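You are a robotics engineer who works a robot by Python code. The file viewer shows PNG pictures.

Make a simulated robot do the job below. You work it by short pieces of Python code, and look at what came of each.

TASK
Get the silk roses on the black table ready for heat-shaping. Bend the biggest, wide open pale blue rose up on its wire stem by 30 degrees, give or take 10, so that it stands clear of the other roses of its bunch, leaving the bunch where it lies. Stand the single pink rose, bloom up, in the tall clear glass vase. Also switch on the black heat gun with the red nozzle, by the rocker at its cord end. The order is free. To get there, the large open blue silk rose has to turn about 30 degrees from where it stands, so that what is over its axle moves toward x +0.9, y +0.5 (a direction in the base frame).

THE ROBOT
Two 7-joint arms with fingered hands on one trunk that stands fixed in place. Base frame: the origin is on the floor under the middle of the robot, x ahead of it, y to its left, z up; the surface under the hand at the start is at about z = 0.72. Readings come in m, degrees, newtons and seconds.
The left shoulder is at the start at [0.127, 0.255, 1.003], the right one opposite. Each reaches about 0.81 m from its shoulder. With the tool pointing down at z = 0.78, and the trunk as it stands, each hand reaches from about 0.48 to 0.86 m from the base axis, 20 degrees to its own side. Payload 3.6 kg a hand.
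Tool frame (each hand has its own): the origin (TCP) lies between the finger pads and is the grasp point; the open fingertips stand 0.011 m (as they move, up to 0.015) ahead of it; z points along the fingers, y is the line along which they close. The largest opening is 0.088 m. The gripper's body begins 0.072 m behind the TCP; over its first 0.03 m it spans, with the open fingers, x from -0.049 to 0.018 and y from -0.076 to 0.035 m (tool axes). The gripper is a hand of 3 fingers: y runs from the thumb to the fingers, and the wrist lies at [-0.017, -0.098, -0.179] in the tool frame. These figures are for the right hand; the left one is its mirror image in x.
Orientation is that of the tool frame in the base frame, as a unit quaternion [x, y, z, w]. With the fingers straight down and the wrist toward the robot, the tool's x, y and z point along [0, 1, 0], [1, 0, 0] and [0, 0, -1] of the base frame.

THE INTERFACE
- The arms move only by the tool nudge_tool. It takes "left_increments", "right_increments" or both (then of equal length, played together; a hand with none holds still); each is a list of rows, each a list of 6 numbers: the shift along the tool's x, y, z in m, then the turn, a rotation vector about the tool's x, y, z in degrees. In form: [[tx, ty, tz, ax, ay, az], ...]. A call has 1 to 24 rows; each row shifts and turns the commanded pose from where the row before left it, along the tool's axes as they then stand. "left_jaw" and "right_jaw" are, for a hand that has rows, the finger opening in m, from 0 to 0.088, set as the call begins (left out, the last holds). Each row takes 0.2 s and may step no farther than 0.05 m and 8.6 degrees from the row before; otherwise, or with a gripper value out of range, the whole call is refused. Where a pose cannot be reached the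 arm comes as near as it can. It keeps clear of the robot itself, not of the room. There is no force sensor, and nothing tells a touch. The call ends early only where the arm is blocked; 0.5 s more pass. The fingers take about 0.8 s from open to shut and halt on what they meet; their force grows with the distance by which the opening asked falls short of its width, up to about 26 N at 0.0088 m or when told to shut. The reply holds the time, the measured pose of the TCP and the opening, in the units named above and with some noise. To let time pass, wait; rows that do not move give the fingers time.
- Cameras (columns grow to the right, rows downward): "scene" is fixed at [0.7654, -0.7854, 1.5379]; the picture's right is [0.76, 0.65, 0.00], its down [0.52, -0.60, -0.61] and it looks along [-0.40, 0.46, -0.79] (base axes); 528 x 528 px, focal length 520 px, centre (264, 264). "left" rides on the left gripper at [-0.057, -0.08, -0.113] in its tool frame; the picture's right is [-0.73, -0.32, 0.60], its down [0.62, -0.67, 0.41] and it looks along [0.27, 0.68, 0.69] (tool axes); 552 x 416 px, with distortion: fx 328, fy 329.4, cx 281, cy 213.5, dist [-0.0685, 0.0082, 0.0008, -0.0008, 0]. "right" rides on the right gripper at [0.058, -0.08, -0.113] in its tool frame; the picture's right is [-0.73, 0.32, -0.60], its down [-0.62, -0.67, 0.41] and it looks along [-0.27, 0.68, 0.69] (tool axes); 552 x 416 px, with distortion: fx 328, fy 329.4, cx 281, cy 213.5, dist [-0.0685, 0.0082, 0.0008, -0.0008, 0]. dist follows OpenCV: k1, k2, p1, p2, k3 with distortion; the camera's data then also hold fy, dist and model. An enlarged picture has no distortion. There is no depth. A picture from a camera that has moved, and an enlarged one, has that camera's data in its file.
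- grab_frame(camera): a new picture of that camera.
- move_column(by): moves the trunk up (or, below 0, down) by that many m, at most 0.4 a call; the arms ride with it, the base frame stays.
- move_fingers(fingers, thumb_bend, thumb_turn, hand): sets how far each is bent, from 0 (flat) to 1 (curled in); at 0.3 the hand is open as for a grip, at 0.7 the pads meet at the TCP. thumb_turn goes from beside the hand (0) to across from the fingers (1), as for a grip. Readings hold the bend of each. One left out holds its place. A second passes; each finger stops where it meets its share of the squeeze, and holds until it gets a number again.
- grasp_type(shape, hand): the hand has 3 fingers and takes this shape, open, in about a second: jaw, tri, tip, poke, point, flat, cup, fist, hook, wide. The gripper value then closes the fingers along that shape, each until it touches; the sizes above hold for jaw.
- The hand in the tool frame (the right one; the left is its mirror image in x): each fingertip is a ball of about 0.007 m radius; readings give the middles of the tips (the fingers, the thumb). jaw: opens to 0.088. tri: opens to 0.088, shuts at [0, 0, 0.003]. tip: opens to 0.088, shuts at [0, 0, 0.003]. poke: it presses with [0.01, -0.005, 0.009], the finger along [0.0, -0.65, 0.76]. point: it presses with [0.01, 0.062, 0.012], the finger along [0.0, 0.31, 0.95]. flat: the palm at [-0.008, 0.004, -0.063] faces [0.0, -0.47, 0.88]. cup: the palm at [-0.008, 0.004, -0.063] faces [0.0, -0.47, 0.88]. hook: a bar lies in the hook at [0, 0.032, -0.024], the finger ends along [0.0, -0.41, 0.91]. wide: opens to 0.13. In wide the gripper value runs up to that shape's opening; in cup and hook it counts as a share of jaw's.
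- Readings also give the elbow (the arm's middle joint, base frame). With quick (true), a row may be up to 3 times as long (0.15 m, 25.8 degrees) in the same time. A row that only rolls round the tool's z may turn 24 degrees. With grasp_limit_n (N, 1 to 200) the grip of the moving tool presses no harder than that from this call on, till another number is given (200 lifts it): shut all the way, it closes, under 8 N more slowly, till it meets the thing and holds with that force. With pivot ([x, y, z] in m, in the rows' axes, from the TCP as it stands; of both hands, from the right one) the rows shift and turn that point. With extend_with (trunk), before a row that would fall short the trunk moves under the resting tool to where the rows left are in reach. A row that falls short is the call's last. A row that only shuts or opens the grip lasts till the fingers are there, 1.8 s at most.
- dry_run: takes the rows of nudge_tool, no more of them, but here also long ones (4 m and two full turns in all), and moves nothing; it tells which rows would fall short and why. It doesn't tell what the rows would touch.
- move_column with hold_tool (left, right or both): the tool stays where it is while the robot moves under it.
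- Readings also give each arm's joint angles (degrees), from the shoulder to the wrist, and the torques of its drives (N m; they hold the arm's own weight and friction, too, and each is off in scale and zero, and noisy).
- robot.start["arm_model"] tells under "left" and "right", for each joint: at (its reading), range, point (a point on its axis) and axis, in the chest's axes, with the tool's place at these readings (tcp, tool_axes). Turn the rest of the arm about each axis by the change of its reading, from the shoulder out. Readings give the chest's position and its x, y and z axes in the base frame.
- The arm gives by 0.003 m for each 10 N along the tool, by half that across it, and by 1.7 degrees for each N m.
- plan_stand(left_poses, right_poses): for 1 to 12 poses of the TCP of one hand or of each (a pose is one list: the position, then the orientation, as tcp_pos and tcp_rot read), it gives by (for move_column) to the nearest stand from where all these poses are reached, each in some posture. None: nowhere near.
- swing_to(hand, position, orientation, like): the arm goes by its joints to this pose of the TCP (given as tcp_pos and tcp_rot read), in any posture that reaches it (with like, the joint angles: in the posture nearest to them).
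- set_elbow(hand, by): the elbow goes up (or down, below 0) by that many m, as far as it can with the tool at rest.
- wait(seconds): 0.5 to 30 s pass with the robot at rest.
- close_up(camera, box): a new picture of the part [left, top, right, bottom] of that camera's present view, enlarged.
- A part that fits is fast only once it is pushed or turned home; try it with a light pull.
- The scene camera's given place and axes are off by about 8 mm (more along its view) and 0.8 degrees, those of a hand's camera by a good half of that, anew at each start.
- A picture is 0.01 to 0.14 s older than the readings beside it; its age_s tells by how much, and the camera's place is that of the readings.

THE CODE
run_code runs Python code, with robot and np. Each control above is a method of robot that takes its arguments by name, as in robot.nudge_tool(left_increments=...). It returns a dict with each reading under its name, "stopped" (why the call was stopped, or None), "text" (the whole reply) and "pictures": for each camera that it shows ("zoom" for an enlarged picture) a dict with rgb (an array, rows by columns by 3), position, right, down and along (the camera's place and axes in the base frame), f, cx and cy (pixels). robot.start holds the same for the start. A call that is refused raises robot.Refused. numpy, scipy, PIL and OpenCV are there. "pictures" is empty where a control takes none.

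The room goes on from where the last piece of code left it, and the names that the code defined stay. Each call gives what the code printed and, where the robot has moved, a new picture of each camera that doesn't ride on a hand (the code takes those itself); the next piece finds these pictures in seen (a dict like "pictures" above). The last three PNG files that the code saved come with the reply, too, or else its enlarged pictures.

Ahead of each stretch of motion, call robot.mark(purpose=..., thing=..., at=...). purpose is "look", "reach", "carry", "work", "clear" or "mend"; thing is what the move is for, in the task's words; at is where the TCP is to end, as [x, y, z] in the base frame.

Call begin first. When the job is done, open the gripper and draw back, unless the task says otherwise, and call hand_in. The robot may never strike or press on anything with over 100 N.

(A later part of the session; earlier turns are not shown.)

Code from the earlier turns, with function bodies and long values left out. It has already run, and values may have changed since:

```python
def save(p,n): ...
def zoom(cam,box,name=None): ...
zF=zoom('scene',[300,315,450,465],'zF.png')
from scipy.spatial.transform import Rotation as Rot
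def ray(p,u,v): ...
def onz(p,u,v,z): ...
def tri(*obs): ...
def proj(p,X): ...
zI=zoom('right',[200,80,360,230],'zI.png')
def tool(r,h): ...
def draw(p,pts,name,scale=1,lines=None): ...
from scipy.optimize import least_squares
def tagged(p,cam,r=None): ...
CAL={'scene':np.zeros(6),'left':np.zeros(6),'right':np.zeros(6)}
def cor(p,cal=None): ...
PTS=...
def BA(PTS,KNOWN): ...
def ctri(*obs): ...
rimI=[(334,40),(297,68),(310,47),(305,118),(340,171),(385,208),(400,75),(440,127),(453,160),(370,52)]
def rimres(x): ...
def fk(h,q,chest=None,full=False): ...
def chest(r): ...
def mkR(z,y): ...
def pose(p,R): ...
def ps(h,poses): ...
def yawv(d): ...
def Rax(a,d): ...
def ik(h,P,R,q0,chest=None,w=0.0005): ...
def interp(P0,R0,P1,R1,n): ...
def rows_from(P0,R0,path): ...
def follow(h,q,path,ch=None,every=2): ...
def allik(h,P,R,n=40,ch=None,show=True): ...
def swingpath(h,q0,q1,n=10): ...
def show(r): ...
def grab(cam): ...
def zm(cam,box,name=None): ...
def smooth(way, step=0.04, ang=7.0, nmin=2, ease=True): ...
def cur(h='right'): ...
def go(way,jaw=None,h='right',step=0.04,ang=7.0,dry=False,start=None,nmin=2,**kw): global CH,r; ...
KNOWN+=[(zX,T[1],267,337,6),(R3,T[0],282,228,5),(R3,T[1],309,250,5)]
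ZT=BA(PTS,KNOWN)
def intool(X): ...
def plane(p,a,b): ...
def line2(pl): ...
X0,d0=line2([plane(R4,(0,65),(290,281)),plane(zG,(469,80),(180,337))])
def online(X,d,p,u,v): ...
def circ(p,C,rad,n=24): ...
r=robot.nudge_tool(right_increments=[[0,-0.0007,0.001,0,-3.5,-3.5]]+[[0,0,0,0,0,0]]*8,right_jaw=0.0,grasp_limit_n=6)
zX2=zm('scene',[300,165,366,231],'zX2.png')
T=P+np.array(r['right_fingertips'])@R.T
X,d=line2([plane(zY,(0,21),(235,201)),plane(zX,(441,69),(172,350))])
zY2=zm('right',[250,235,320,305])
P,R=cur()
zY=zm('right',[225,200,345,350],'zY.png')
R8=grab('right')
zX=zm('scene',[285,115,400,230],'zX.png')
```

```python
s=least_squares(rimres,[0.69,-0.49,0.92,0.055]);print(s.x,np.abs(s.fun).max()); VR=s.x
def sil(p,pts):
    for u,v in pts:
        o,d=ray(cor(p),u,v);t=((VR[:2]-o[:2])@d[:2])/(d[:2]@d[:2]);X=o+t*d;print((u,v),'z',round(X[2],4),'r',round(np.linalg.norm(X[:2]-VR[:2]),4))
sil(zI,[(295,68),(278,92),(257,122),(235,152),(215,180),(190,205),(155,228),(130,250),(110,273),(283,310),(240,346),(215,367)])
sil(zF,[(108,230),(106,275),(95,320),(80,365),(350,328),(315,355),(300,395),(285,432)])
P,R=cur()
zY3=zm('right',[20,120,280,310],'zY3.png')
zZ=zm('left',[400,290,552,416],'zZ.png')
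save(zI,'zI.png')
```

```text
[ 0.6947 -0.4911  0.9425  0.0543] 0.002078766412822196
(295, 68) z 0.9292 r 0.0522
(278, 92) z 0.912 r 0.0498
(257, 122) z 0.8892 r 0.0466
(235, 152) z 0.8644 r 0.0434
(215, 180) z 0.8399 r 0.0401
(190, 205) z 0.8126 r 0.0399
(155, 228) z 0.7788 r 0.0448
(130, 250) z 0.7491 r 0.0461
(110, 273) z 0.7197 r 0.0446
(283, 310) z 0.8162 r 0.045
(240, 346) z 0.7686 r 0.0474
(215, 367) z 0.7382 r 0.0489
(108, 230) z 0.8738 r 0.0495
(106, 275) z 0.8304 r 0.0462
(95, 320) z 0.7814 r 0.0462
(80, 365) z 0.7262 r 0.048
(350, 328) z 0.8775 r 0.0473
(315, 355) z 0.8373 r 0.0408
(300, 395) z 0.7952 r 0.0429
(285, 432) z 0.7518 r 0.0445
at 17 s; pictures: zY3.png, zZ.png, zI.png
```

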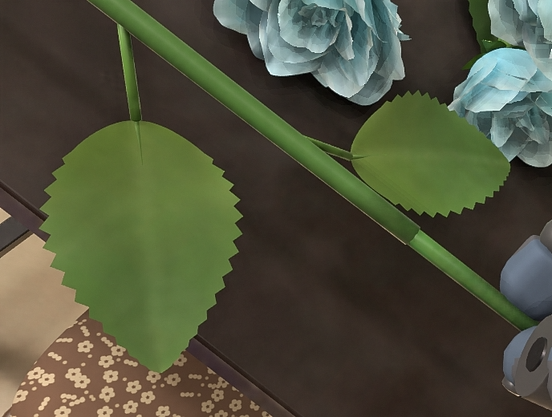

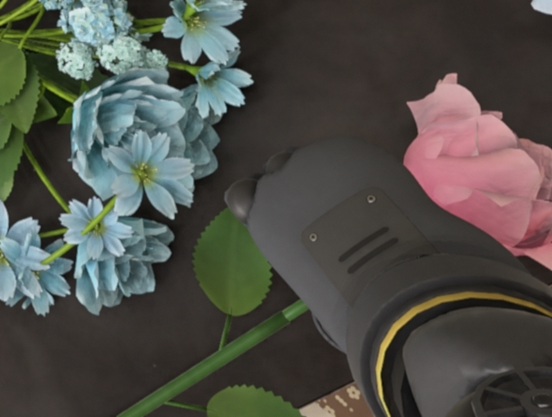

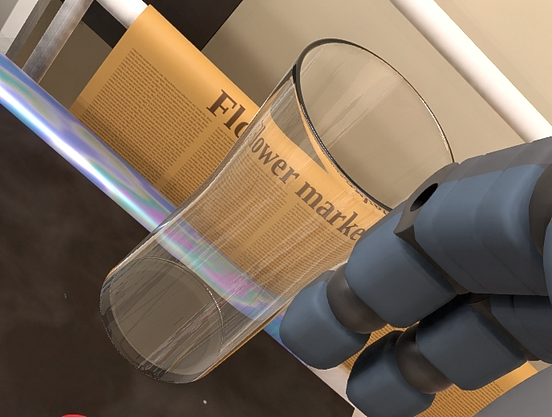

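```python
def ontool(p,u,v,z):
    o,d=ray(cor(p),u,v);o=R.T@(o-P);d=R.T@d;return o+d*(z-o[2])/d[2]
# leaf points of the first fit, in a frame along the stem as it lay
j0=ctri(*PTS['junction'])[0]
Rs=mkR(np.cross(-d0,[1,0,0])*-1 if np.cross(-d0,[1,0,0])[2]>0 else np.cross(-d0,[1,0,0]),[1,0,0])
jt=ontool(zY3,411,238,0.005);print('junction',jt)
for n in ('leaf tip','leaf base','leaf2tip','leaf2base','calyx'): print(n,Rs.T@(ctri(*PTS[n])[0]-j0)+jt)
for n,obs in dict(l1base=[(zY3,352,157),(zZ,229,316)],l1tip=[(zY3,510,168),(zX,331,334)],l2base=[(zY3,138,121),(zZ,208,409)]).items():
    X,e=ctri(*obs);print(n,intool(X),e)
L2=[ontool(zY3,u,v,z) for u,v,z in [(138,121,.017),(80,143,.019),(48,185,.02),(40,228,.02),(55,280,.021),(100,335,.022),(160,372,.022),(215,310,.02),(243,216,.018),(215,157,.017)]]
L1=[ontool(zY3,u,v,z) for u,v,z in [(352,157,.016),(365,115,.017),(400,93,.018),(450,105,.019),(490,140,.02),(510,168,.02),(485,200,.018),(435,216,.017),(380,192,.016)]]
LV=np.array(L1+L2);print(LV)
END=np.array([0.239,0.0035,0.0074])
def rin(z): return np.interp(z,[0.72,0.77,0.815,0.835,0.877,0.91,0.9425,0.944,1.3],[0.043,0.043,0.0395,0.0405,0.045,0.048,0.052,0.055,0.4])
from scipy.optimize import minimize
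def vpose(x,z,psi=-40):
    Rv=mkR(yawv(psi),yawv(psi+90));Rv=Rv@Rot.from_rotvec(np.radians([0,x[2],x[3]])).as_matrix()
    return np.array([VR[0],VR[1],z])+x[0]*yawv(psi)+x[1]*yawv(psi+90),Rv
def clear(x,z):
    Pv,Rv=vpose(x,z);W=Pv+np.vstack([LV,END,END*0.6])@Rv.T
    return (rin(W[:,2])-np.hypot(W[:,0]-VR[0],W[:,1]-VR[1]))
for z in (0.97,0.98,0.99,1.0):
    s=minimize(lambda x:-clear([x[0]/1000,x[1]/1000,-5,x[2]],z).min()*1000+0.02*x[2]**2,[-10,3,0.5],method='Nelder-Mead');print(z,s.x,s.fun)
```

```text
junction [0.0434 0.     0.005 ]
leaf tip [0.029  0.0469 0.0193]
leaf base [0.0645 0.0125 0.0135]
leaf2tip [ 0.0665 -0.0473  0.0186]
leaf2base [ 0.1008 -0.0114  0.0143]
calyx [-0.0226 -0.0011  0.0047]
l1base [0.0643 0.0119 0.0107] [0.0002 0.0002]
l1tip [0.0273 0.0494 0.0177] [0. 0.]
l2base [ 0.0995 -0.0111  0.0141] [0.0005 0.0005]
[[ 0.064   0.0158  0.016 ]
 [ 0.0681  0.0295  0.017 ]
 [ 0.0649  0.0443  0.018 ]
 [ 0.052   0.0544  0.019 ]
 [ 0.0363  0.0552  0.02  ]
 [ 0.0267  0.0517  0.02  ]
 [ 0.0291  0.0339  0.018 ]
 [ 0.0389  0.0181  0.017 ]
 [ 0.0537  0.0127  0.016 ]
 [ 0.1007 -0.0094  0.017 ]
 [ 0.1046 -0.0193  0.019 ]
 [ 0.1026 -0.0291  0.02  ]
 [ 0.0978 -0.0363  0.02  ]
 [ 0.0899 -0.0421  0.021 ]
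 [ 0.0782 -0.0457  0.022 ]
 [ 0.0661 -0.0458  0.022 ]
 [ 0.0656 -0.0315  0.02  ]
 [ 0.0735 -0.0125  0.018 ]
 [ 0.0857 -0.0057  0.017 ]]
0.97 [-25.3767  -8.2134   5.1428] 1.2927390799340963
0.98 [-25.6074  -8.5862   5.6891] 0.17950048318598721
0.99 [-22.216   -3.3691   0.8196] 0.018210362098831825
1.0 [-26.2277  -3.7832   4.6539] -5.693820878419604
at 17 s; pictures: none, as the robot has not moved
```

```python
for z in (0.975,0.985,0.995):
  for ty in (0,3):
    s=minimize(lambda x:-clear([x[0]/1000,x[1]/1000,ty,x[2]],z).min()*1000+0.02*x[2]**2,[-15,-5,4],method='Nelder-Mead');print(z,ty,s.x,s.fun)
XV=[-0.0165,-0.008,2,6]
PV,RV=vpose(XV,0.98);print(PV,RV,PV+RV@END,clear(XV,0.98))
P,R=cur()
Rh=interp(P,R,P,RV,10)
TOP=PV+[0,0,0.235]
way=[(P+[0.005,-0.01,0.085],Rh[0][1]),(np.array([0.46,-0.25,1.05]),Rh[4][1]),(np.array([0.60,-0.41,1.20]),Rh[8][1]),(TOP,RV)]
pp=go(way,dry=True,step=0.04,ang=6.5)
for Pi,Ri in pp: print(Pi.round(3),'end',(Pi+Ri@END).round(3))
q=follow('right',r['right_joint angles'],pp+interp(TOP,RV,PV,RV,6),every=3)
print(robot.dry_run(right_increments=rows_from(P,R,pp[1::2]+[pp[-1]]+interp(TOP,RV,PV,RV,4)))['text'])
```

```text
0.975 0 [-20.5592  -8.9477   5.9069] 0.9146598881894412
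0.975 3 [-16.3119  -5.8992   2.8229] 1.3580583597622835
0.985 0 [-20.5281  -8.5701   5.5898] -0.22797905307294353
0.985 3 [-17.4194  -8.8223   5.8187] -0.12317149328275545
0.995 0 [-20.018   -5.2724   5.9066] -4.863794765752241
0.995 3 [-16.8028  -6.1191   6.5912] -4.743161916463488
[ 0.6769 -0.4866  0.98  ] [[ 0.0405  0.6407  0.7668]
 [ 0.1024  0.7607 -0.641 ]
 [-0.9939  0.1045 -0.0348]] [ 0.6945 -0.4642  0.7426] [ 0.0342  0.02    0.0063 -0.0007  0.0091  0.0225  0.0359  0.0383  0.0396  0.0377  0.0283  0.0185  0.0112  0.0053  0.0015  0.0012  0.0157  0.0348  0.0412
  0.0161  0.0214]
19 every row is in reach
right fingertips at the last pose, as now bent (base frame): [[0.684, -0.481, 1.205], [0.683, -0.483, 1.225], [0.673, -0.493, 1.213]]
[ 0.381 -0.111  0.81 ] end [0.365 0.126 0.781]
[ 0.384 -0.116  0.848] end [0.362 0.118 0.805]
[ 0.388 -0.124  0.885] end [0.36  0.106 0.824]
[ 0.395 -0.138  0.918] end [0.362 0.084 0.836]
[ 0.406 -0.158  0.949] end [0.369 0.055 0.847]
[ 0.419 -0.182  0.977] end [0.379 0.021 0.856]
[ 0.433 -0.206  1.004] end [ 0.392 -0.016  0.865]
[ 0.448 -0.231  1.03 ] end [ 0.408 -0.054  0.874]
[ 0.463 -0.255  1.056] end [ 0.425 -0.093  0.884]
[ 0.48  -0.278  1.082] end [ 0.445 -0.131  0.897]
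[ 0.498 -0.3    1.109] end [ 0.467 -0.168  0.911]
[ 0.518 -0.322  1.134] end [ 0.491 -0.206  0.926]
[ 0.539 -0.345  1.157] end [ 0.518 -0.246  0.941]
[ 0.561 -0.369  1.178] end [ 0.548 -0.287  0.953]
[ 0.585 -0.394  1.194] end [ 0.581 -0.331  0.963]
[ 0.611 -0.422  1.204] end [ 0.615 -0.374  0.969]
[ 0.638 -0.449  1.211] end [ 0.647 -0.412  0.974]
[ 0.666 -0.476  1.215] end [ 0.681 -0.449  0.977]
[ 0.677 -0.487  1.215] end [ 0.694 -0.464  0.978]
0 [ 37.  32. -72. 121.   6. -91.  68.] 0.0 0.0 elbow [ 0.21 -0.4   0.97] wrist [ 0.29 -0.12  0.99]
3 [  49.   32.  -71.  134.    9. -110.   57.] 0.0 0.0 elbow [ 0.25 -0.4   1.01] wrist [ 0.28 -0.12  1.09]
6 [  61.   42.  -69.  140.   12. -111.   42.] 0.0 0.0 elbow [ 0.27 -0.44  1.07] wrist [ 0.29 -0.16  1.15]
9 [ 70.  55. -66. 140.  14. -98.  25.] 0.0 0.0 elbow [ 0.24 -0.5   1.13] wrist [ 0.31 -0.22  1.19]
12 [ 76.  66. -64. 131.  15. -77.   8.] 0.0 0.0 elbow [ 0.2  -0.53  1.17] wrist [ 0.35 -0.29  1.23]
15 [ 78.  70. -64. 113.  12. -49.  -5.] 0.0 0.0 elbow [ 0.18 -0.54  1.18] wrist [ 0.41 -0.38  1.23]
18 [ 81.  66. -66.  90.  10. -27. -13.] 0.0 0.0 elbow [ 0.2  -0.53  1.18] wrist [ 0.48 -0.45  1.23]
21 [ 55.  62. -51.  88. -20. -23.   7.] 0.0 0.0 elbow [ 0.2  -0.52  1.11] wrist [ 0.48 -0.45  1.11]
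24 [ 34.  45. -27.  75. -55. -11.  21.] 0.0 0.0 elbow [ 0.19 -0.46  1.02] wrist [ 0.48 -0.45  0.99]
every row is in reach
right fingertips at the last pose, as now bent (base frame): [[0.684, -0.481, 0.97], [0.683, -0.483, 0.99], [0.673, -0.492, 0.978]]
at 17 s; pictures: scene
```

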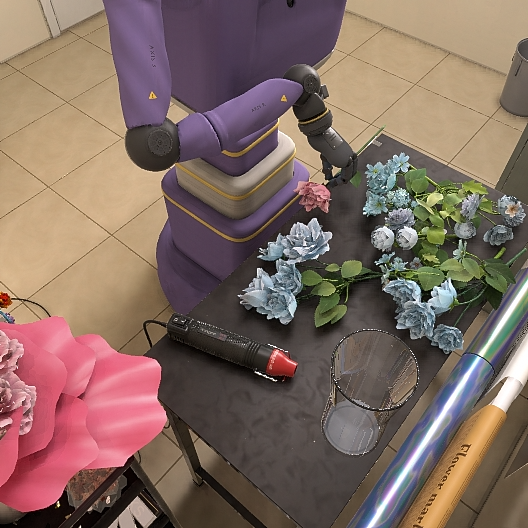

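```python
pp=go(way,step=0.036,ang=6.0);print(r['right_fingertips'])
R9=grab('right')
rim=[np.array([VR[0]+VR[3]*np.cos(t),VR[1]+VR[3]*np.sin(t),VR[2]]) for t in np.linspace(0,2*np.pi,40)]
P,R=cur()
draw(cor(R9),np.array([P+R@END]),'R9.png',2,lines=[rim])
S9=tagged(robot.grab_frame(camera='scene')['pictures']['scene'],'scene');draw(cor(S9),np.array([P+R@END]),'S9.png',2,lines=[rim])
```

```text
rows 21 t 22.2 stopped None pos [ 0.6761 -0.4853  1.2134] err [-0.0008  0.0013 -0.0016] ang 0.31 w 0.0015 q [79.8, 67.0, -65.1, 92.4, 10.6, -27.9, -13.3] elbow [0.2, -0.5315, 1.179]
[[0.01, 0.0086, 0.0032], [-0.0104, 0.0084, 0.0031], [0.0001, -0.0071, 0.0024]]
at 22 s; pictures: scene, R9.png, S9.png
```

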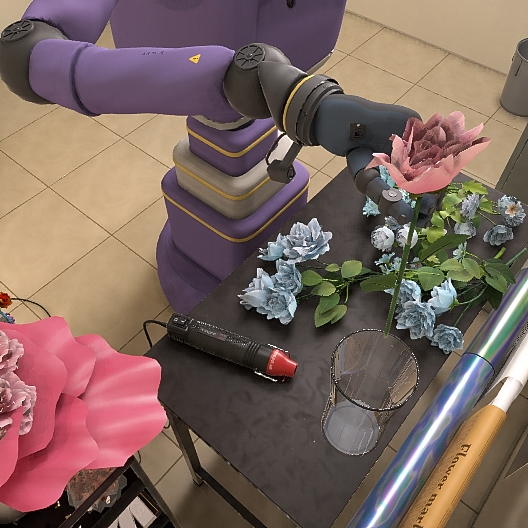

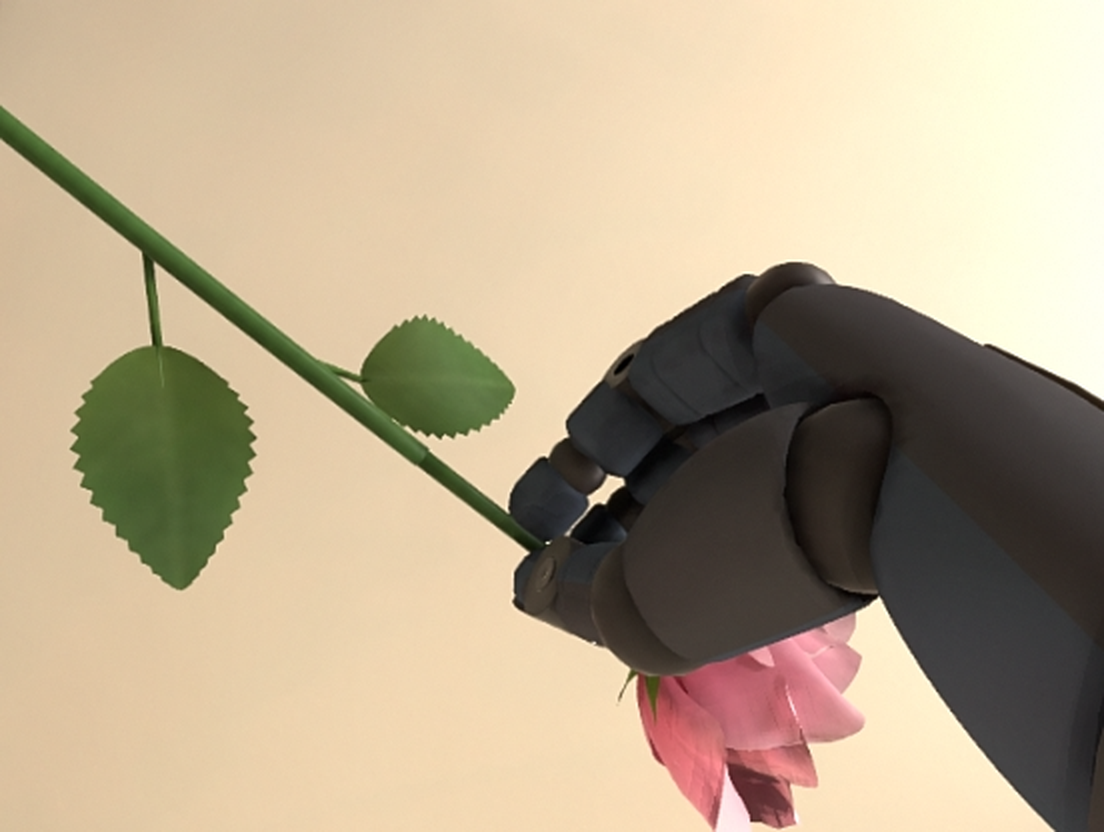

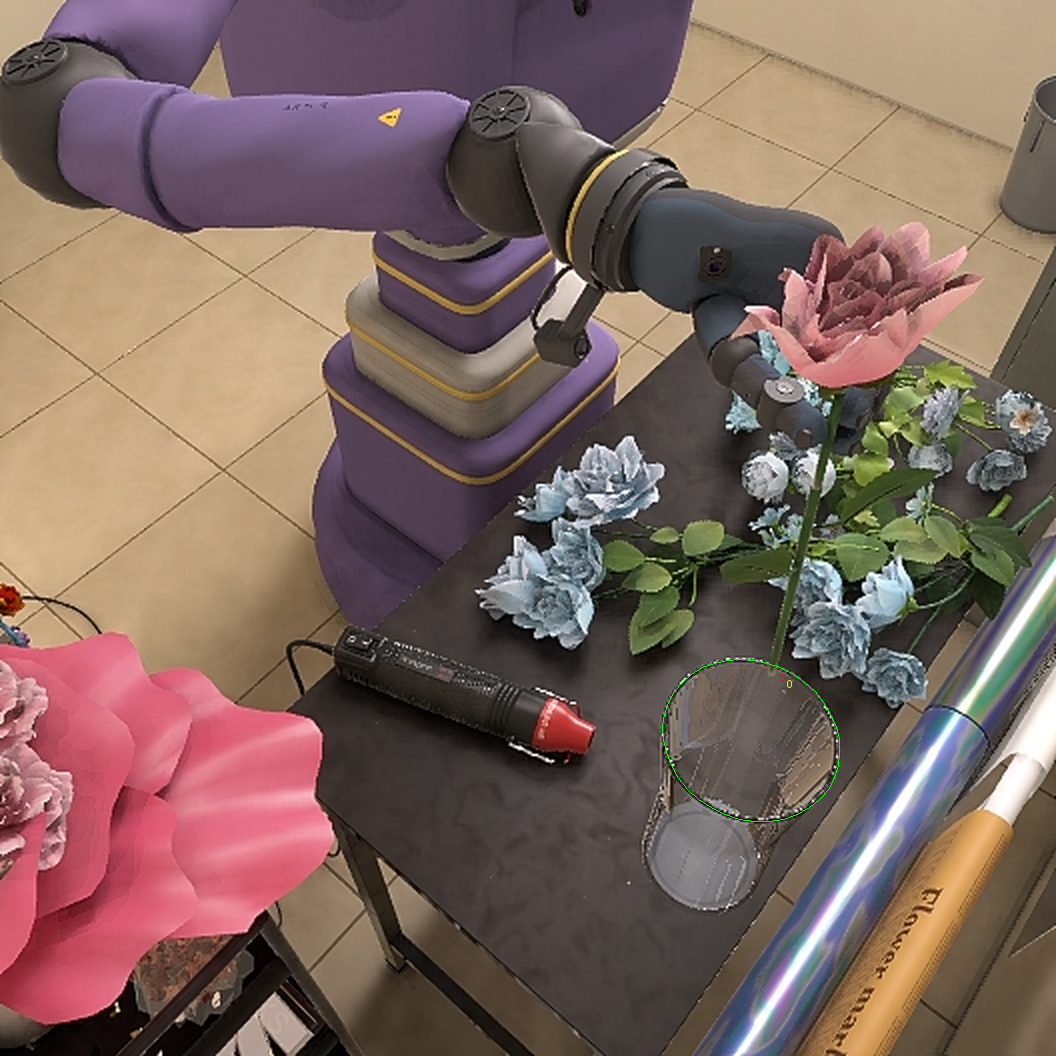

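```python
go([(PV+[0,0,0.08],RV)],step=0.028)
R10=grab('right');P,R=cur()
draw(cor(R10),P+LV@R.T,'R10.png',2,lines=[rim])
zS10=zm('scene',[310,230,480,400]);draw(cor(zS10),P+np.vstack([LV,END,r['right_fingertips']])@R.T,'S10.png',2,lines=[rim])
zL10=zm('left',[440,0,552,140]);draw(cor(zL10),P+LV@R.T,'L10.png',1,lines=[rim])
```

```text
rows 7 t 24.1 stopped None pos [ 0.6764 -0.4875  1.0591] err [-0.0005 -0.0009 -0.0009] ang 0.31 w 0.0015 q [48.5, 59.4, -47.2, 86.3, -30.0, -22.0, 14.0] elbow [0.192, -0.5112, 1.0908]
at 24 s; pictures: scene, R10.png, S10.png, L10.png
```

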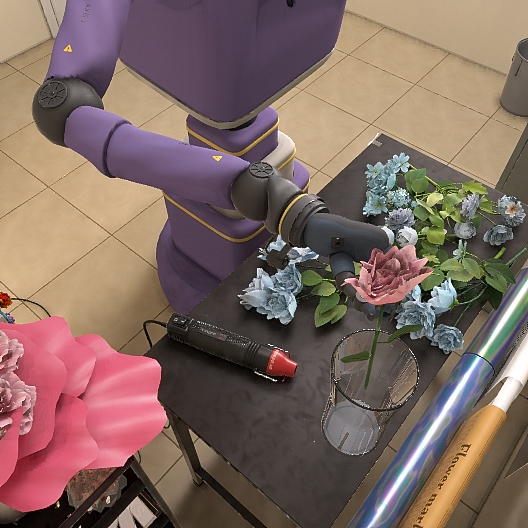

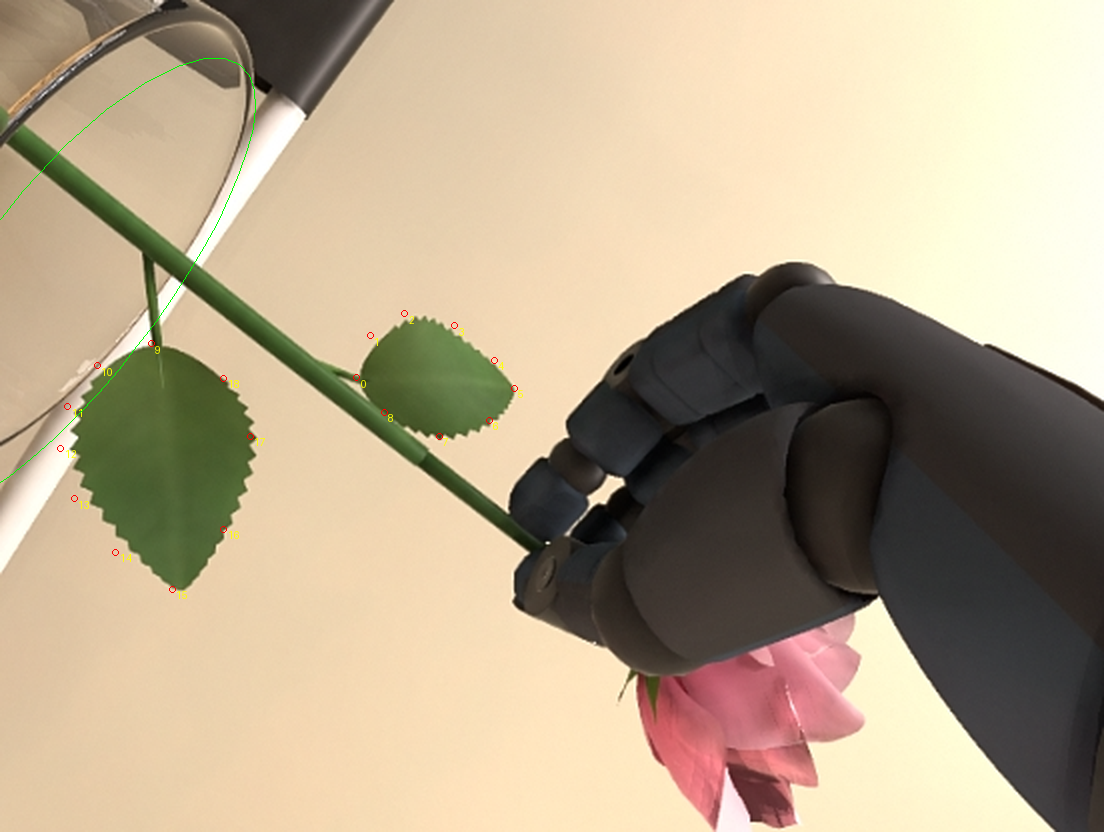

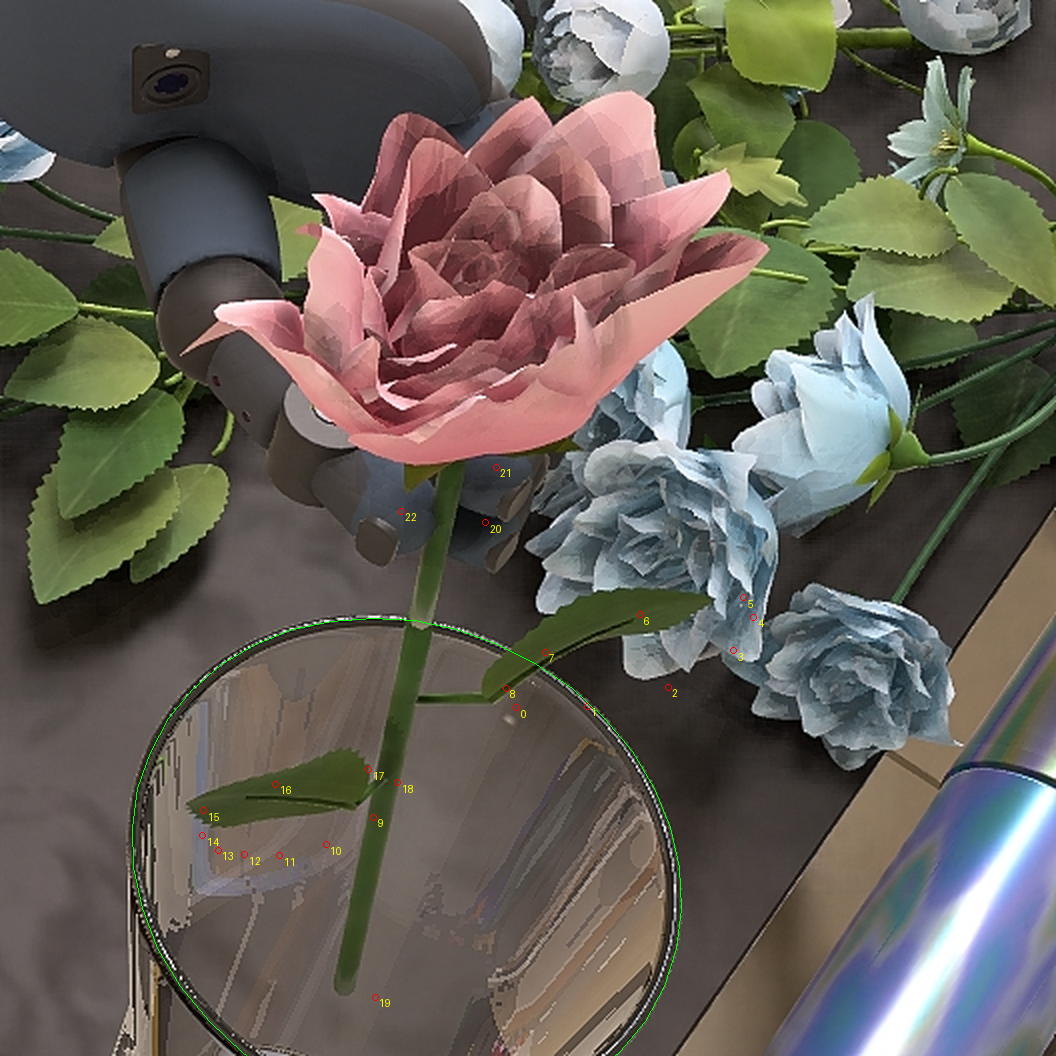

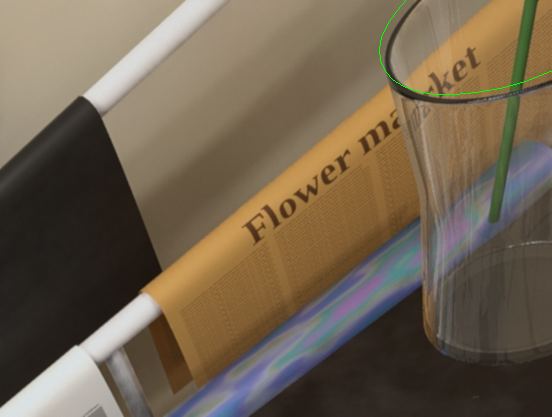

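```python
zR10=zm('right',[0,0,230,300],'a.png')
zL11=zm('left',[505,0,552,95],'b.png')
zS11=zm('scene',[325,305,425,415],'c.png')
print(zR10['rgb'].shape,zL11['rgb'].shape,zS11['rgb'].shape)
```

```text
(417, 552, 3) (417, 552, 3) (528, 528, 3)
at 24 s; pictures: a.png, b.png, c.png
```

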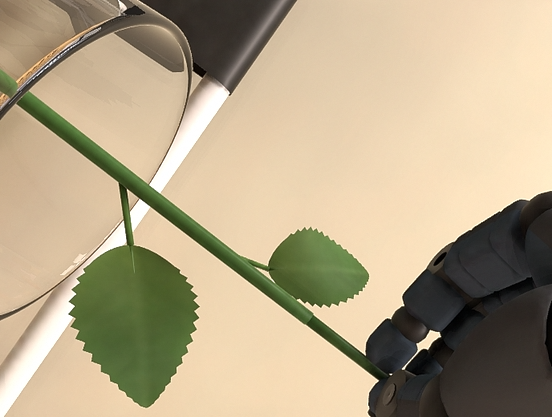

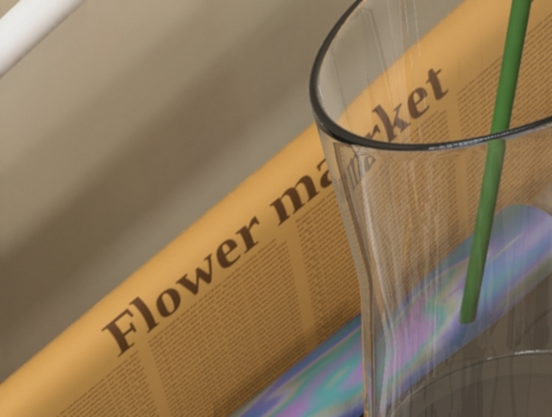

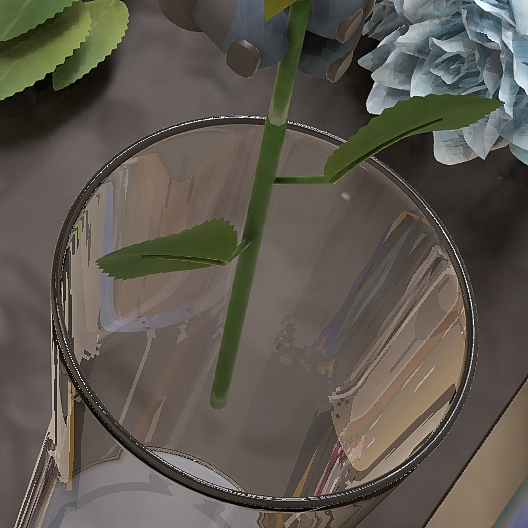

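```python
P,R=cur()
PTS['h_l1tip']=[(zR10,368,276),(zS11,503,103)];PTS['h_l1base']=[(zR10,269,268),(zS11,331,180)]
PTS['h_l2tip']=[(zR10,147,406),(zS11,97,262)];PTS['h_l2base']=[(zR10,131,246),(zS11,227,263)]
PTS['h_junc']=[(zR10,310,320),(zS11,277,122)];PTS['h_end']=[(zS11,218,402),(zL11,468,318)]
RIM=[(zS11,[(245,119),(175,129),(110,165),(68,225),(55,290),(70,370),(130,448),(210,492),(300,504),(390,478),(450,420),(472,340),(455,255),(410,187),(320,134)]),
(zI,rimI),(zR10,[(2,112),(40,75),(75,44),(105,24),(140,17),(170,25),(188,55),(186,105),(165,158),(50,288),(0,317)]),
(zL11,[(358,2),(330,40),(314,85),(322,118),(350,138),(400,146),(450,145),(500,135),(550,120)])]
T=P+np.array(r['right_fingertips'])@R.T
KN=KNOWN+[(zS11,T[2],246,42,9),(zS11,T[0],320,52,9)]
SHOT={}
def skey(p): return None if p['cam']=='scene' else (p['cam'],)+tuple(np.round(p['tp'],4))
def cor(p,cal=None,shot=None):
    cal=cal or CAL;shot=SHOT if shot is None else shot
    c=cal[p['cam']];q=dict(p)
    B=np.eye(3) if p['cam']=='scene' else p['tR']
    s=shot.get(skey(p),np.zeros(6))
    dR=Rot.from_rotvec(B@c[3:]+s[3:]).as_matrix()
    q['position']=np.array(p['position'])+B@c[:3]+s[:3]
    for k in ('right','down','along'): q[k]=dR@np.array(p[k])
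    return q
def BA2(PTS,KNOWN,RIM,verbose=True):
    global VR
    names=list(PTS);X0=np.array([ctri(*PTS[n])[0] for n in names])
    pics={}
    for n in names:
        for p,u,v in PTS[n]: pics[id(p)]=p
    for k in KNOWN: pics[id(k[0])]=k[0]
    for p,_ in RIM: pics[id(p)]=p
    keys=sorted({skey(p) for p in pics.values()}-{None});ns=len(keys)
    th=np.linspace(0,2*np.pi,361)
    def res(x):
        cal={'scene':x[0:6],'left':x[6:12],'right':x[12:18]};zt=x[18];vr=x[19:23]
        sh=x[23:23+6*ns].reshape(-1,6);shot=dict(zip(keys,sh));X=x[23+6*ns:].reshape(-1,3)
        C={i:cor(p,cal,shot) for i,p in pics.items()}
        out=list(x[0:3]/0.007)+list(x[3:6]/np.radians(0.7))
        for o in (6,12): out+=list(x[o:o+3]/0.003)+list(x[o+3:o+6]/np.radians(0.4))
        out+=list((sh[:,:3]/0.0008).ravel())+list((sh[:,3:]/np.radians(0.15)).ravel())
        for n,Xi in zip(names,X):
            for p,u,v in PTS[n]: out+=list((proj(C[id(p)],Xi)[0]-[u,v])/max(1.5,p['f']/900))
            if n.startswith('t_'): out.append((Xi[2]-zt)/0.0005)
        for p,Xi,u,v,s in KNOWN: out+=list((proj(C[id(p)],Xi)[0]-[u,v])/(s*1.5))
        ring=np.stack([vr[0]+vr[3]*np.cos(th),vr[1]+vr[3]*np.sin(th),vr[2]+0*th],1)
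        for p,pts in RIM:
            U=proj(C[id(p)],ring)
            for q in pts:
                i=min(np.argmin(np.linalg.norm(U-q,axis=1)),359);t=U[i+1]-U[i];t=t/np.linalg.norm(t);e=q-U[i]
                out.append((t[0]*e[1]-t[1]*e[0])/3.0)
        return np.array(out)
    x0=np.concatenate([CAL['scene'],CAL['left'],CAL['right'],[ZT],VR,np.array([SHOT.get(k,np.zeros(6)) for k in keys]).ravel(),X0.ravel()])
    s=least_squares(res,x0,loss='soft_l1',x_scale=0.01,max_nfev=40);x=s.x
    CAL.update({'scene':x[0:6],'left':x[6:12],'right':x[12:18]});VR=x[19:23];SHOT.update(dict(zip(keys,x[23:23+6*ns].reshape(-1,6))))
    for k in CAL: print(k,CAL[k][:3],np.degrees(CAL[k][3:]))
    print('table',x[18],'vase',VR,'cost',s.cost,len(s.fun))
    for k in keys: print(k,SHOT[k][:3],np.degrees(SHOT[k][3:]))
    if verbose:
        for n in names: print(n,*ctri(*PTS[n]))
        for p,Xi,u,v,s_ in KNOWN: print(proj(cor(p),Xi)[0]-[u,v])
    return x[18]
import time;t0=time.time()
ZT=BA2(PTS,KN,RIM);print(time.time()-t0)
for n in PTS:
    if n.startswith('h_'): print(n,intool(ctri(*PTS[n])[0]))
```

```text
scene [ 0.0053 -0.0007 -0.0026] [-0.947  -0.5083 -0.8659]
left [0.002  0.0044 0.0093] [-0.2361  0.0221 -0.0305]
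right [ 0.0028 -0.0039 -0.0045] [ 0.1011 -0.0734  0.1934]
table 0.7223759083724497 vase [ 0.6949 -0.4868  0.941   0.0536] cost 26.63092468268325 270
('left', np.float64(0.4067), np.float64(-0.0758), np.float64(1.24)) [0.0002 0.0001 0.0001] [-0.0109 -0.0667  0.0626]
('left', np.float64(0.407), np.float64(-0.0756), np.float64(1.0391)) [ 0.      0.     -0.0004] [ 0.0138  0.0333 -0.0571]
('right', np.float64(0.3706), np.float64(-0.4619), np.float64(1.0573)) [ 0.0006  0.0001 -0.0001] [ 0.0539 -0.0457 -0.0136]
('right', np.float64(0.3795), np.float64(-0.1098), np.float64(0.7389)) [0.0002 0.0015 0.0003] [ 0.0662 -0.0341  0.0416]
('right', np.float64(0.3853), np.float64(-0.1095), np.float64(0.8966)) [-0.0008 -0.0004  0.0001] [-0.099   0.0898 -0.0434]
('right', np.float64(0.6764), np.float64(-0.4875), np.float64(1.0591)) [-0.0001 -0.0003  0.0003] [-0.0188 -0.0343 -0.0179]
I [ 0.3785 -0.5374  0.7736] [0. 0.]
O [ 0.3671 -0.5412  0.7705] [0. 0.]
t_spot1 [ 0.3785 -0.4828  0.7226] [0.0004 0.0004]
t_spot2 [ 0.4159 -0.5698  0.722 ] [0.0003 0.0003]
T [ 0.4119 -0.526   0.7697] [0.0001 0.0001]
leaftipB [ 0.5504 -0.3872  0.7444] [0.0001 0.0001]
junction [ 0.379  -0.0746  0.736 ] [0.0002 0.0004 0.0005 0.0002]
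leaf tip [ 0.4257 -0.089   0.722 ] [0.0001 0.001  0.0002 0.001 ]
leaf base [ 0.3912 -0.0542  0.7265] [0.0001 0.0004 0.0003 0.0002]
leaf joint [ 0.382  -0.0426  0.7344] [0.0001 0.0001]
calyx [ 0.3786 -0.1399  0.7399] [0.0003 0.0004 0.0002]
daisy2 [ 0.4472 -0.0587  0.8086] [0.0002 0.0002 0.0003]
pinkfl [ 0.5366 -0.1722  0.7913] [0.0002 0.0002]
daisy3 [ 0.5783 -0.2228  0.7949] [0. 0.]
daisy4 [ 0.6755 -0.1101  0.7815] [0.0002 0.0002]
t_spot3 [ 0.6626 -0.541   0.7224] [0.0001 0.0001]
leaf2tip [ 0.3324 -0.0533  0.7219] [0.0001 0.0002 0.0002]
leaf2base [ 0.3672 -0.019   0.7243] [0.0003 0.0002 0.0003 0.0001]
pA [ 0.4779 -0.2535  0.8193] [0.0004 0.0007 0.0006]
leafAtip [ 0.537  -0.2342  0.7648] [0.0004 0.0001 0.0003]
bluec [ 0.4294 -0.2817  0.8048] [0.0016 0.0007 0.0011]
lbase [ 0.5115 -0.2641  0.7536] [0. 0.]
h_l1tip [ 0.7226 -0.4604  1.0393] [0.0004 0.0004]
h_l1base [ 0.6979 -0.4797  1.0011] [0. 0.]
h_l2tip [ 0.666  -0.5293  0.9935] [0.0003 0.0003]
h_l2base [ 0.6851 -0.4953  0.9637] [0.0005 0.0005]
h_junc [ 0.6829 -0.4864  1.0214] [0.0001 0.0001]
h_end [ 0.688  -0.4651  0.8271] [0.0002 0.0002]
[-2.6196 -4.9066]
[ 0.8218 -4.1593]
[-1.53   -2.8712]
[-7.981  -7.8798]
[ 5.2439 -2.5113]
[-2.165 -0.89 ]
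[-5.9721 -1.3948]
[-11.7059 -21.0455]
[-14.9597 -13.0067]
[5.9884 3.9837]
[-2.4974 -3.8444]
[-2.6813 -1.7758]
[ 4.3433 -0.7804]
[-3.5716 -1.0571]
27.98227596282959
h_l1tip [0.0243 0.0482 0.0186]
h_l1base [0.0593 0.0137 0.0136]
h_l2tip [ 0.0605 -0.0451  0.0215]
h_l2base [ 0.0944 -0.0102  0.0153]
h_junc [0.0378 0.0011 0.0057]
h_end [0.2333 0.0004 0.0032]
at 24 s; pictures: none, as the robot has not moved
```

```python
L2=[ontool(zR10,u,v,z) for u,v,z in [(131,246,.0153),(95,258,.018),(74,290,.02),(72,325,.021),(85,352,.0215),(115,384,.0215),(147,406,.0215),(180,368,.019),(197,305,.016),(175,265,.015)]]
L1=[ontool(zR10,u,v,z) for u,v,z in [(269,268,.0136),(280,243,.015),(305,228,.017),(332,237,.018),(355,257,.0186),(368,276,.0186),(352,298,.017),(318,305,.015),(288,292,.0135)]]
LV=np.array(L1+L2);print(LV[[2,3,4,5,12,13,14,15]]);END=np.array([0.2333,0.0004,0.0032])
def rin(z): return np.interp(z,[0.72,0.77,0.815,0.835,0.877,0.91,0.941,0.9425,1.3],[0.043,0.043,0.0395,0.0405,0.0445,0.048,0.0518,0.055,0.4])
for z in (0.972,0.98,0.99):
  for ty in (0,3):
    s=minimize(lambda x:-clear([x[0]/1000,x[1]/1000,ty,x[2]],z).min()*1000+0.01*x[2]**2,[-15,-5,4],method='Nelder-Mead');print(z,ty,s.x,s.fun)
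for XV in ([-0.018,-0.0075,2,7],[-0.018,-0.008,2,7],[-0.018,-0.0085,2,8]):
    PV,RV=vpose(XV,0.976);print(PV,PV+RV@END,clear(XV,0.976)[[2,3,4,5,13,14,15,19,20]])
```

```text
[[ 0.0587  0.0439  0.017 ]
 [ 0.0475  0.0512  0.018 ]
 [ 0.0341  0.0516  0.0186]
 [ 0.0245  0.0478  0.0186]
 [ 0.0894 -0.0375  0.021 ]
 [ 0.0821 -0.0414  0.0215]
 [ 0.0707 -0.0443  0.0215]
 [ 0.0604 -0.0448  0.0215]]
0.972 0 [-19.7698 -12.2338  11.7885] -2.1427528029720158
0.972 3 [-16.5204 -10.7797  10.2649] -1.6844474748966134
0.98 0 [-17.588   -9.5556  10.7447] -4.62039472435557
0.98 3 [-10.6118 -10.2195  10.625 ] -3.3531482186345323
0.99 0 [-19.2727  -3.5207   4.3204] -6.106836303191987
0.99 3 [-16.129   -3.4126   4.1838] -6.004818911427475
[ 0.6763 -0.481   0.976 ] [ 0.6911 -0.4557  0.7445] [0.0062 0.0018 0.0123 0.0259 0.0072 0.0041 0.0034 0.0117 0.0176]
[ 0.676  -0.4814  0.976 ] [ 0.6907 -0.4561  0.7445] [0.0067 0.0023 0.0128 0.0264 0.0067 0.0036 0.0029 0.012  0.0178]
[ 0.6757 -0.4817  0.976 ] [ 0.693  -0.4534  0.7451] [0.0064 0.0023 0.0137 0.0275 0.0076 0.0043 0.0035 0.0096 0.017 ]
at 24 s; pictures: none, as the robot has not moved
```

```python
XV=[-0.018,-0.008,2,7];PV,RV=vpose(XV,0.975)
go([(PV+[0.0005,0,0.055],RV),(PV+[0.0005,0,0],RV)],step=0.016)
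R11=grab('right');P,R=cur()
rim=[np.array([VR[0]+VR[3]*np.cos(t),VR[1]+VR[3]*np.sin(t),VR[2]]) for t in np.linspace(0,2*np.pi,40)]
draw(cor(R11),None,'R11.png',2,lines=[rim])
zS12=zm('scene',[300,290,470,460]);draw(cor(zS12),P+np.vstack([END])@R.T,'S12.png',1,lines=[rim])
zL12=zm('left',[490,0,552,130]);draw(cor(zL12),P+np.vstack([END])@R.T,'L12.png',1,lines=[rim])
```

```text
rows 7 t 26.4 stopped None pos [ 0.6782 -0.4804  0.9767] err [0.0017 0.001  0.0017] ang 0.27 w 0.0015 q [34.7, 46.3, -31.2, 76.3, -61.8, -14.3, 31.1] elbow [0.19, -0.4674, 1.0223]
at 26 s; pictures: scene, R11.png, S12.png, L12.png
```

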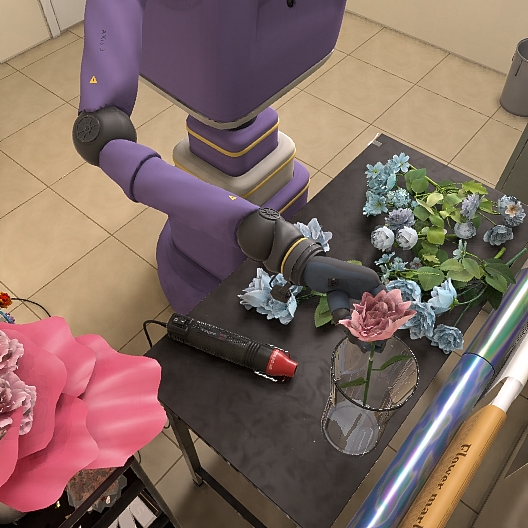

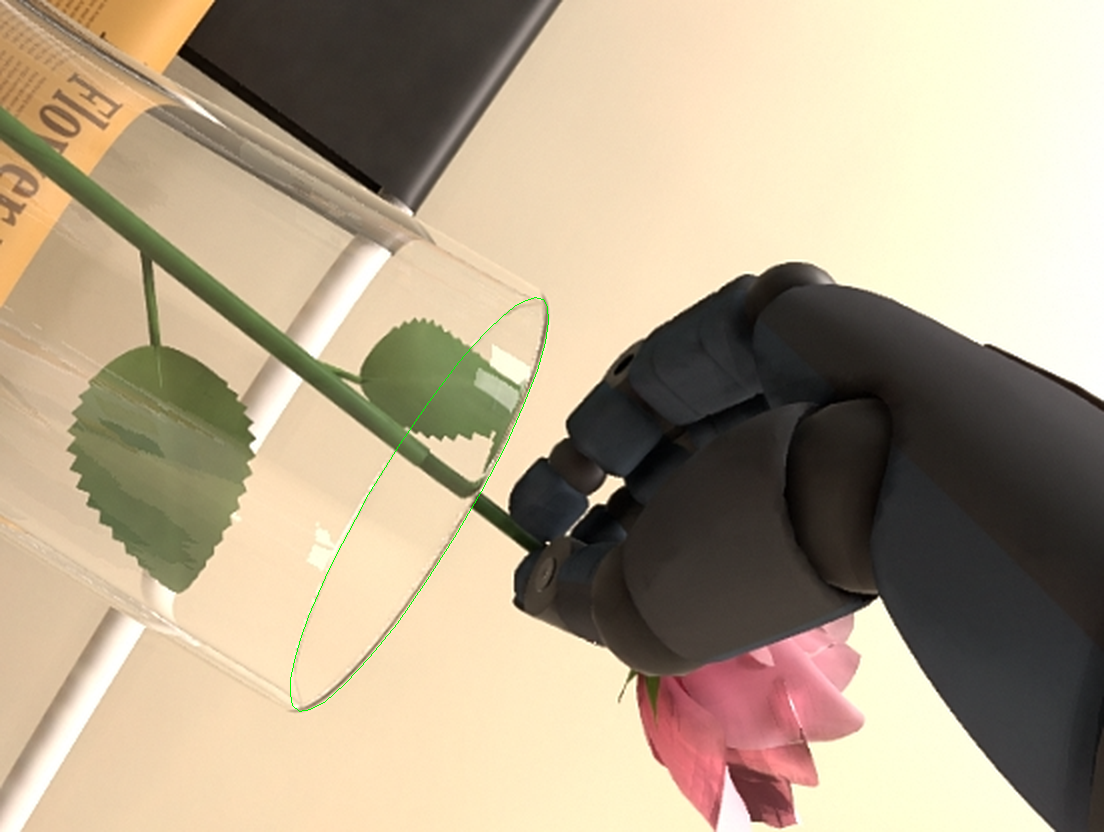

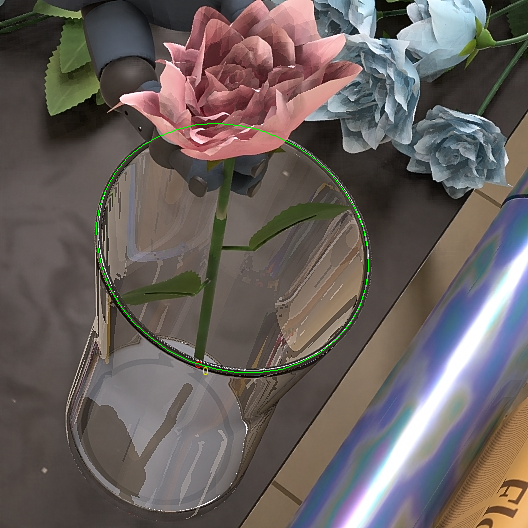

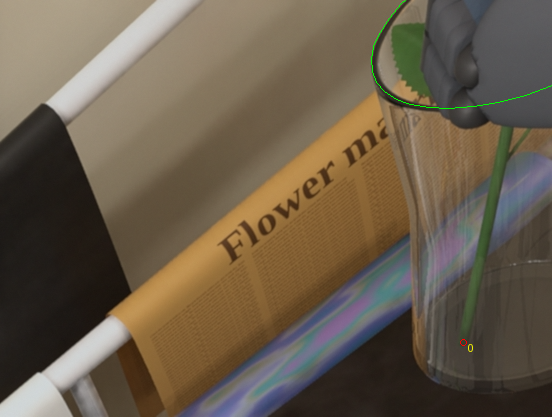

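```python
robot.mark(purpose='clear',thing='single pink rose',at=[0.59,-0.41,0.985])
r=robot.nudge_tool(right_increments=[[0.004,0,0,0,0,0],[0.002,0,0,0,0,0]]+[[0,0,0,0,0,0]]*4,right_jaw=0.07,grasp_limit_n=200);show(r)
R12=grab('right');P,R=cur()
draw(cor(R12),None,'R11.png',2,lines=[rim])
zS12=zm('scene',[300,270,490,460]);draw(cor(zS12),None,'S12.png',1,lines=[rim])
zL12=zm('left',[490,0,552,130]);draw(cor(zL12),None,'L12.png',1,lines=[rim])
```

```text
time_s 27.7
stopped None
right_tcp_pos [0.6788, -0.4799, 0.971]
right_tcp_rot [0.285, 0.659, -0.196, 0.668]
right_width 0.0713
right_bend [0.39, 0.37, 0.99]
right_joint angles [33.9, 45.4, -29.8, 75.7, -64.3, -13.6, 32.4]
right_elbow [0.1868, -0.4666, 1.0147]
left_tcp_pos [0.4068, -0.0758, 1.2399]
chest position [0.0397, -0.0009, 1.2094]
at 28 s; pictures: scene, R11.png, S12.png, L12.png
```

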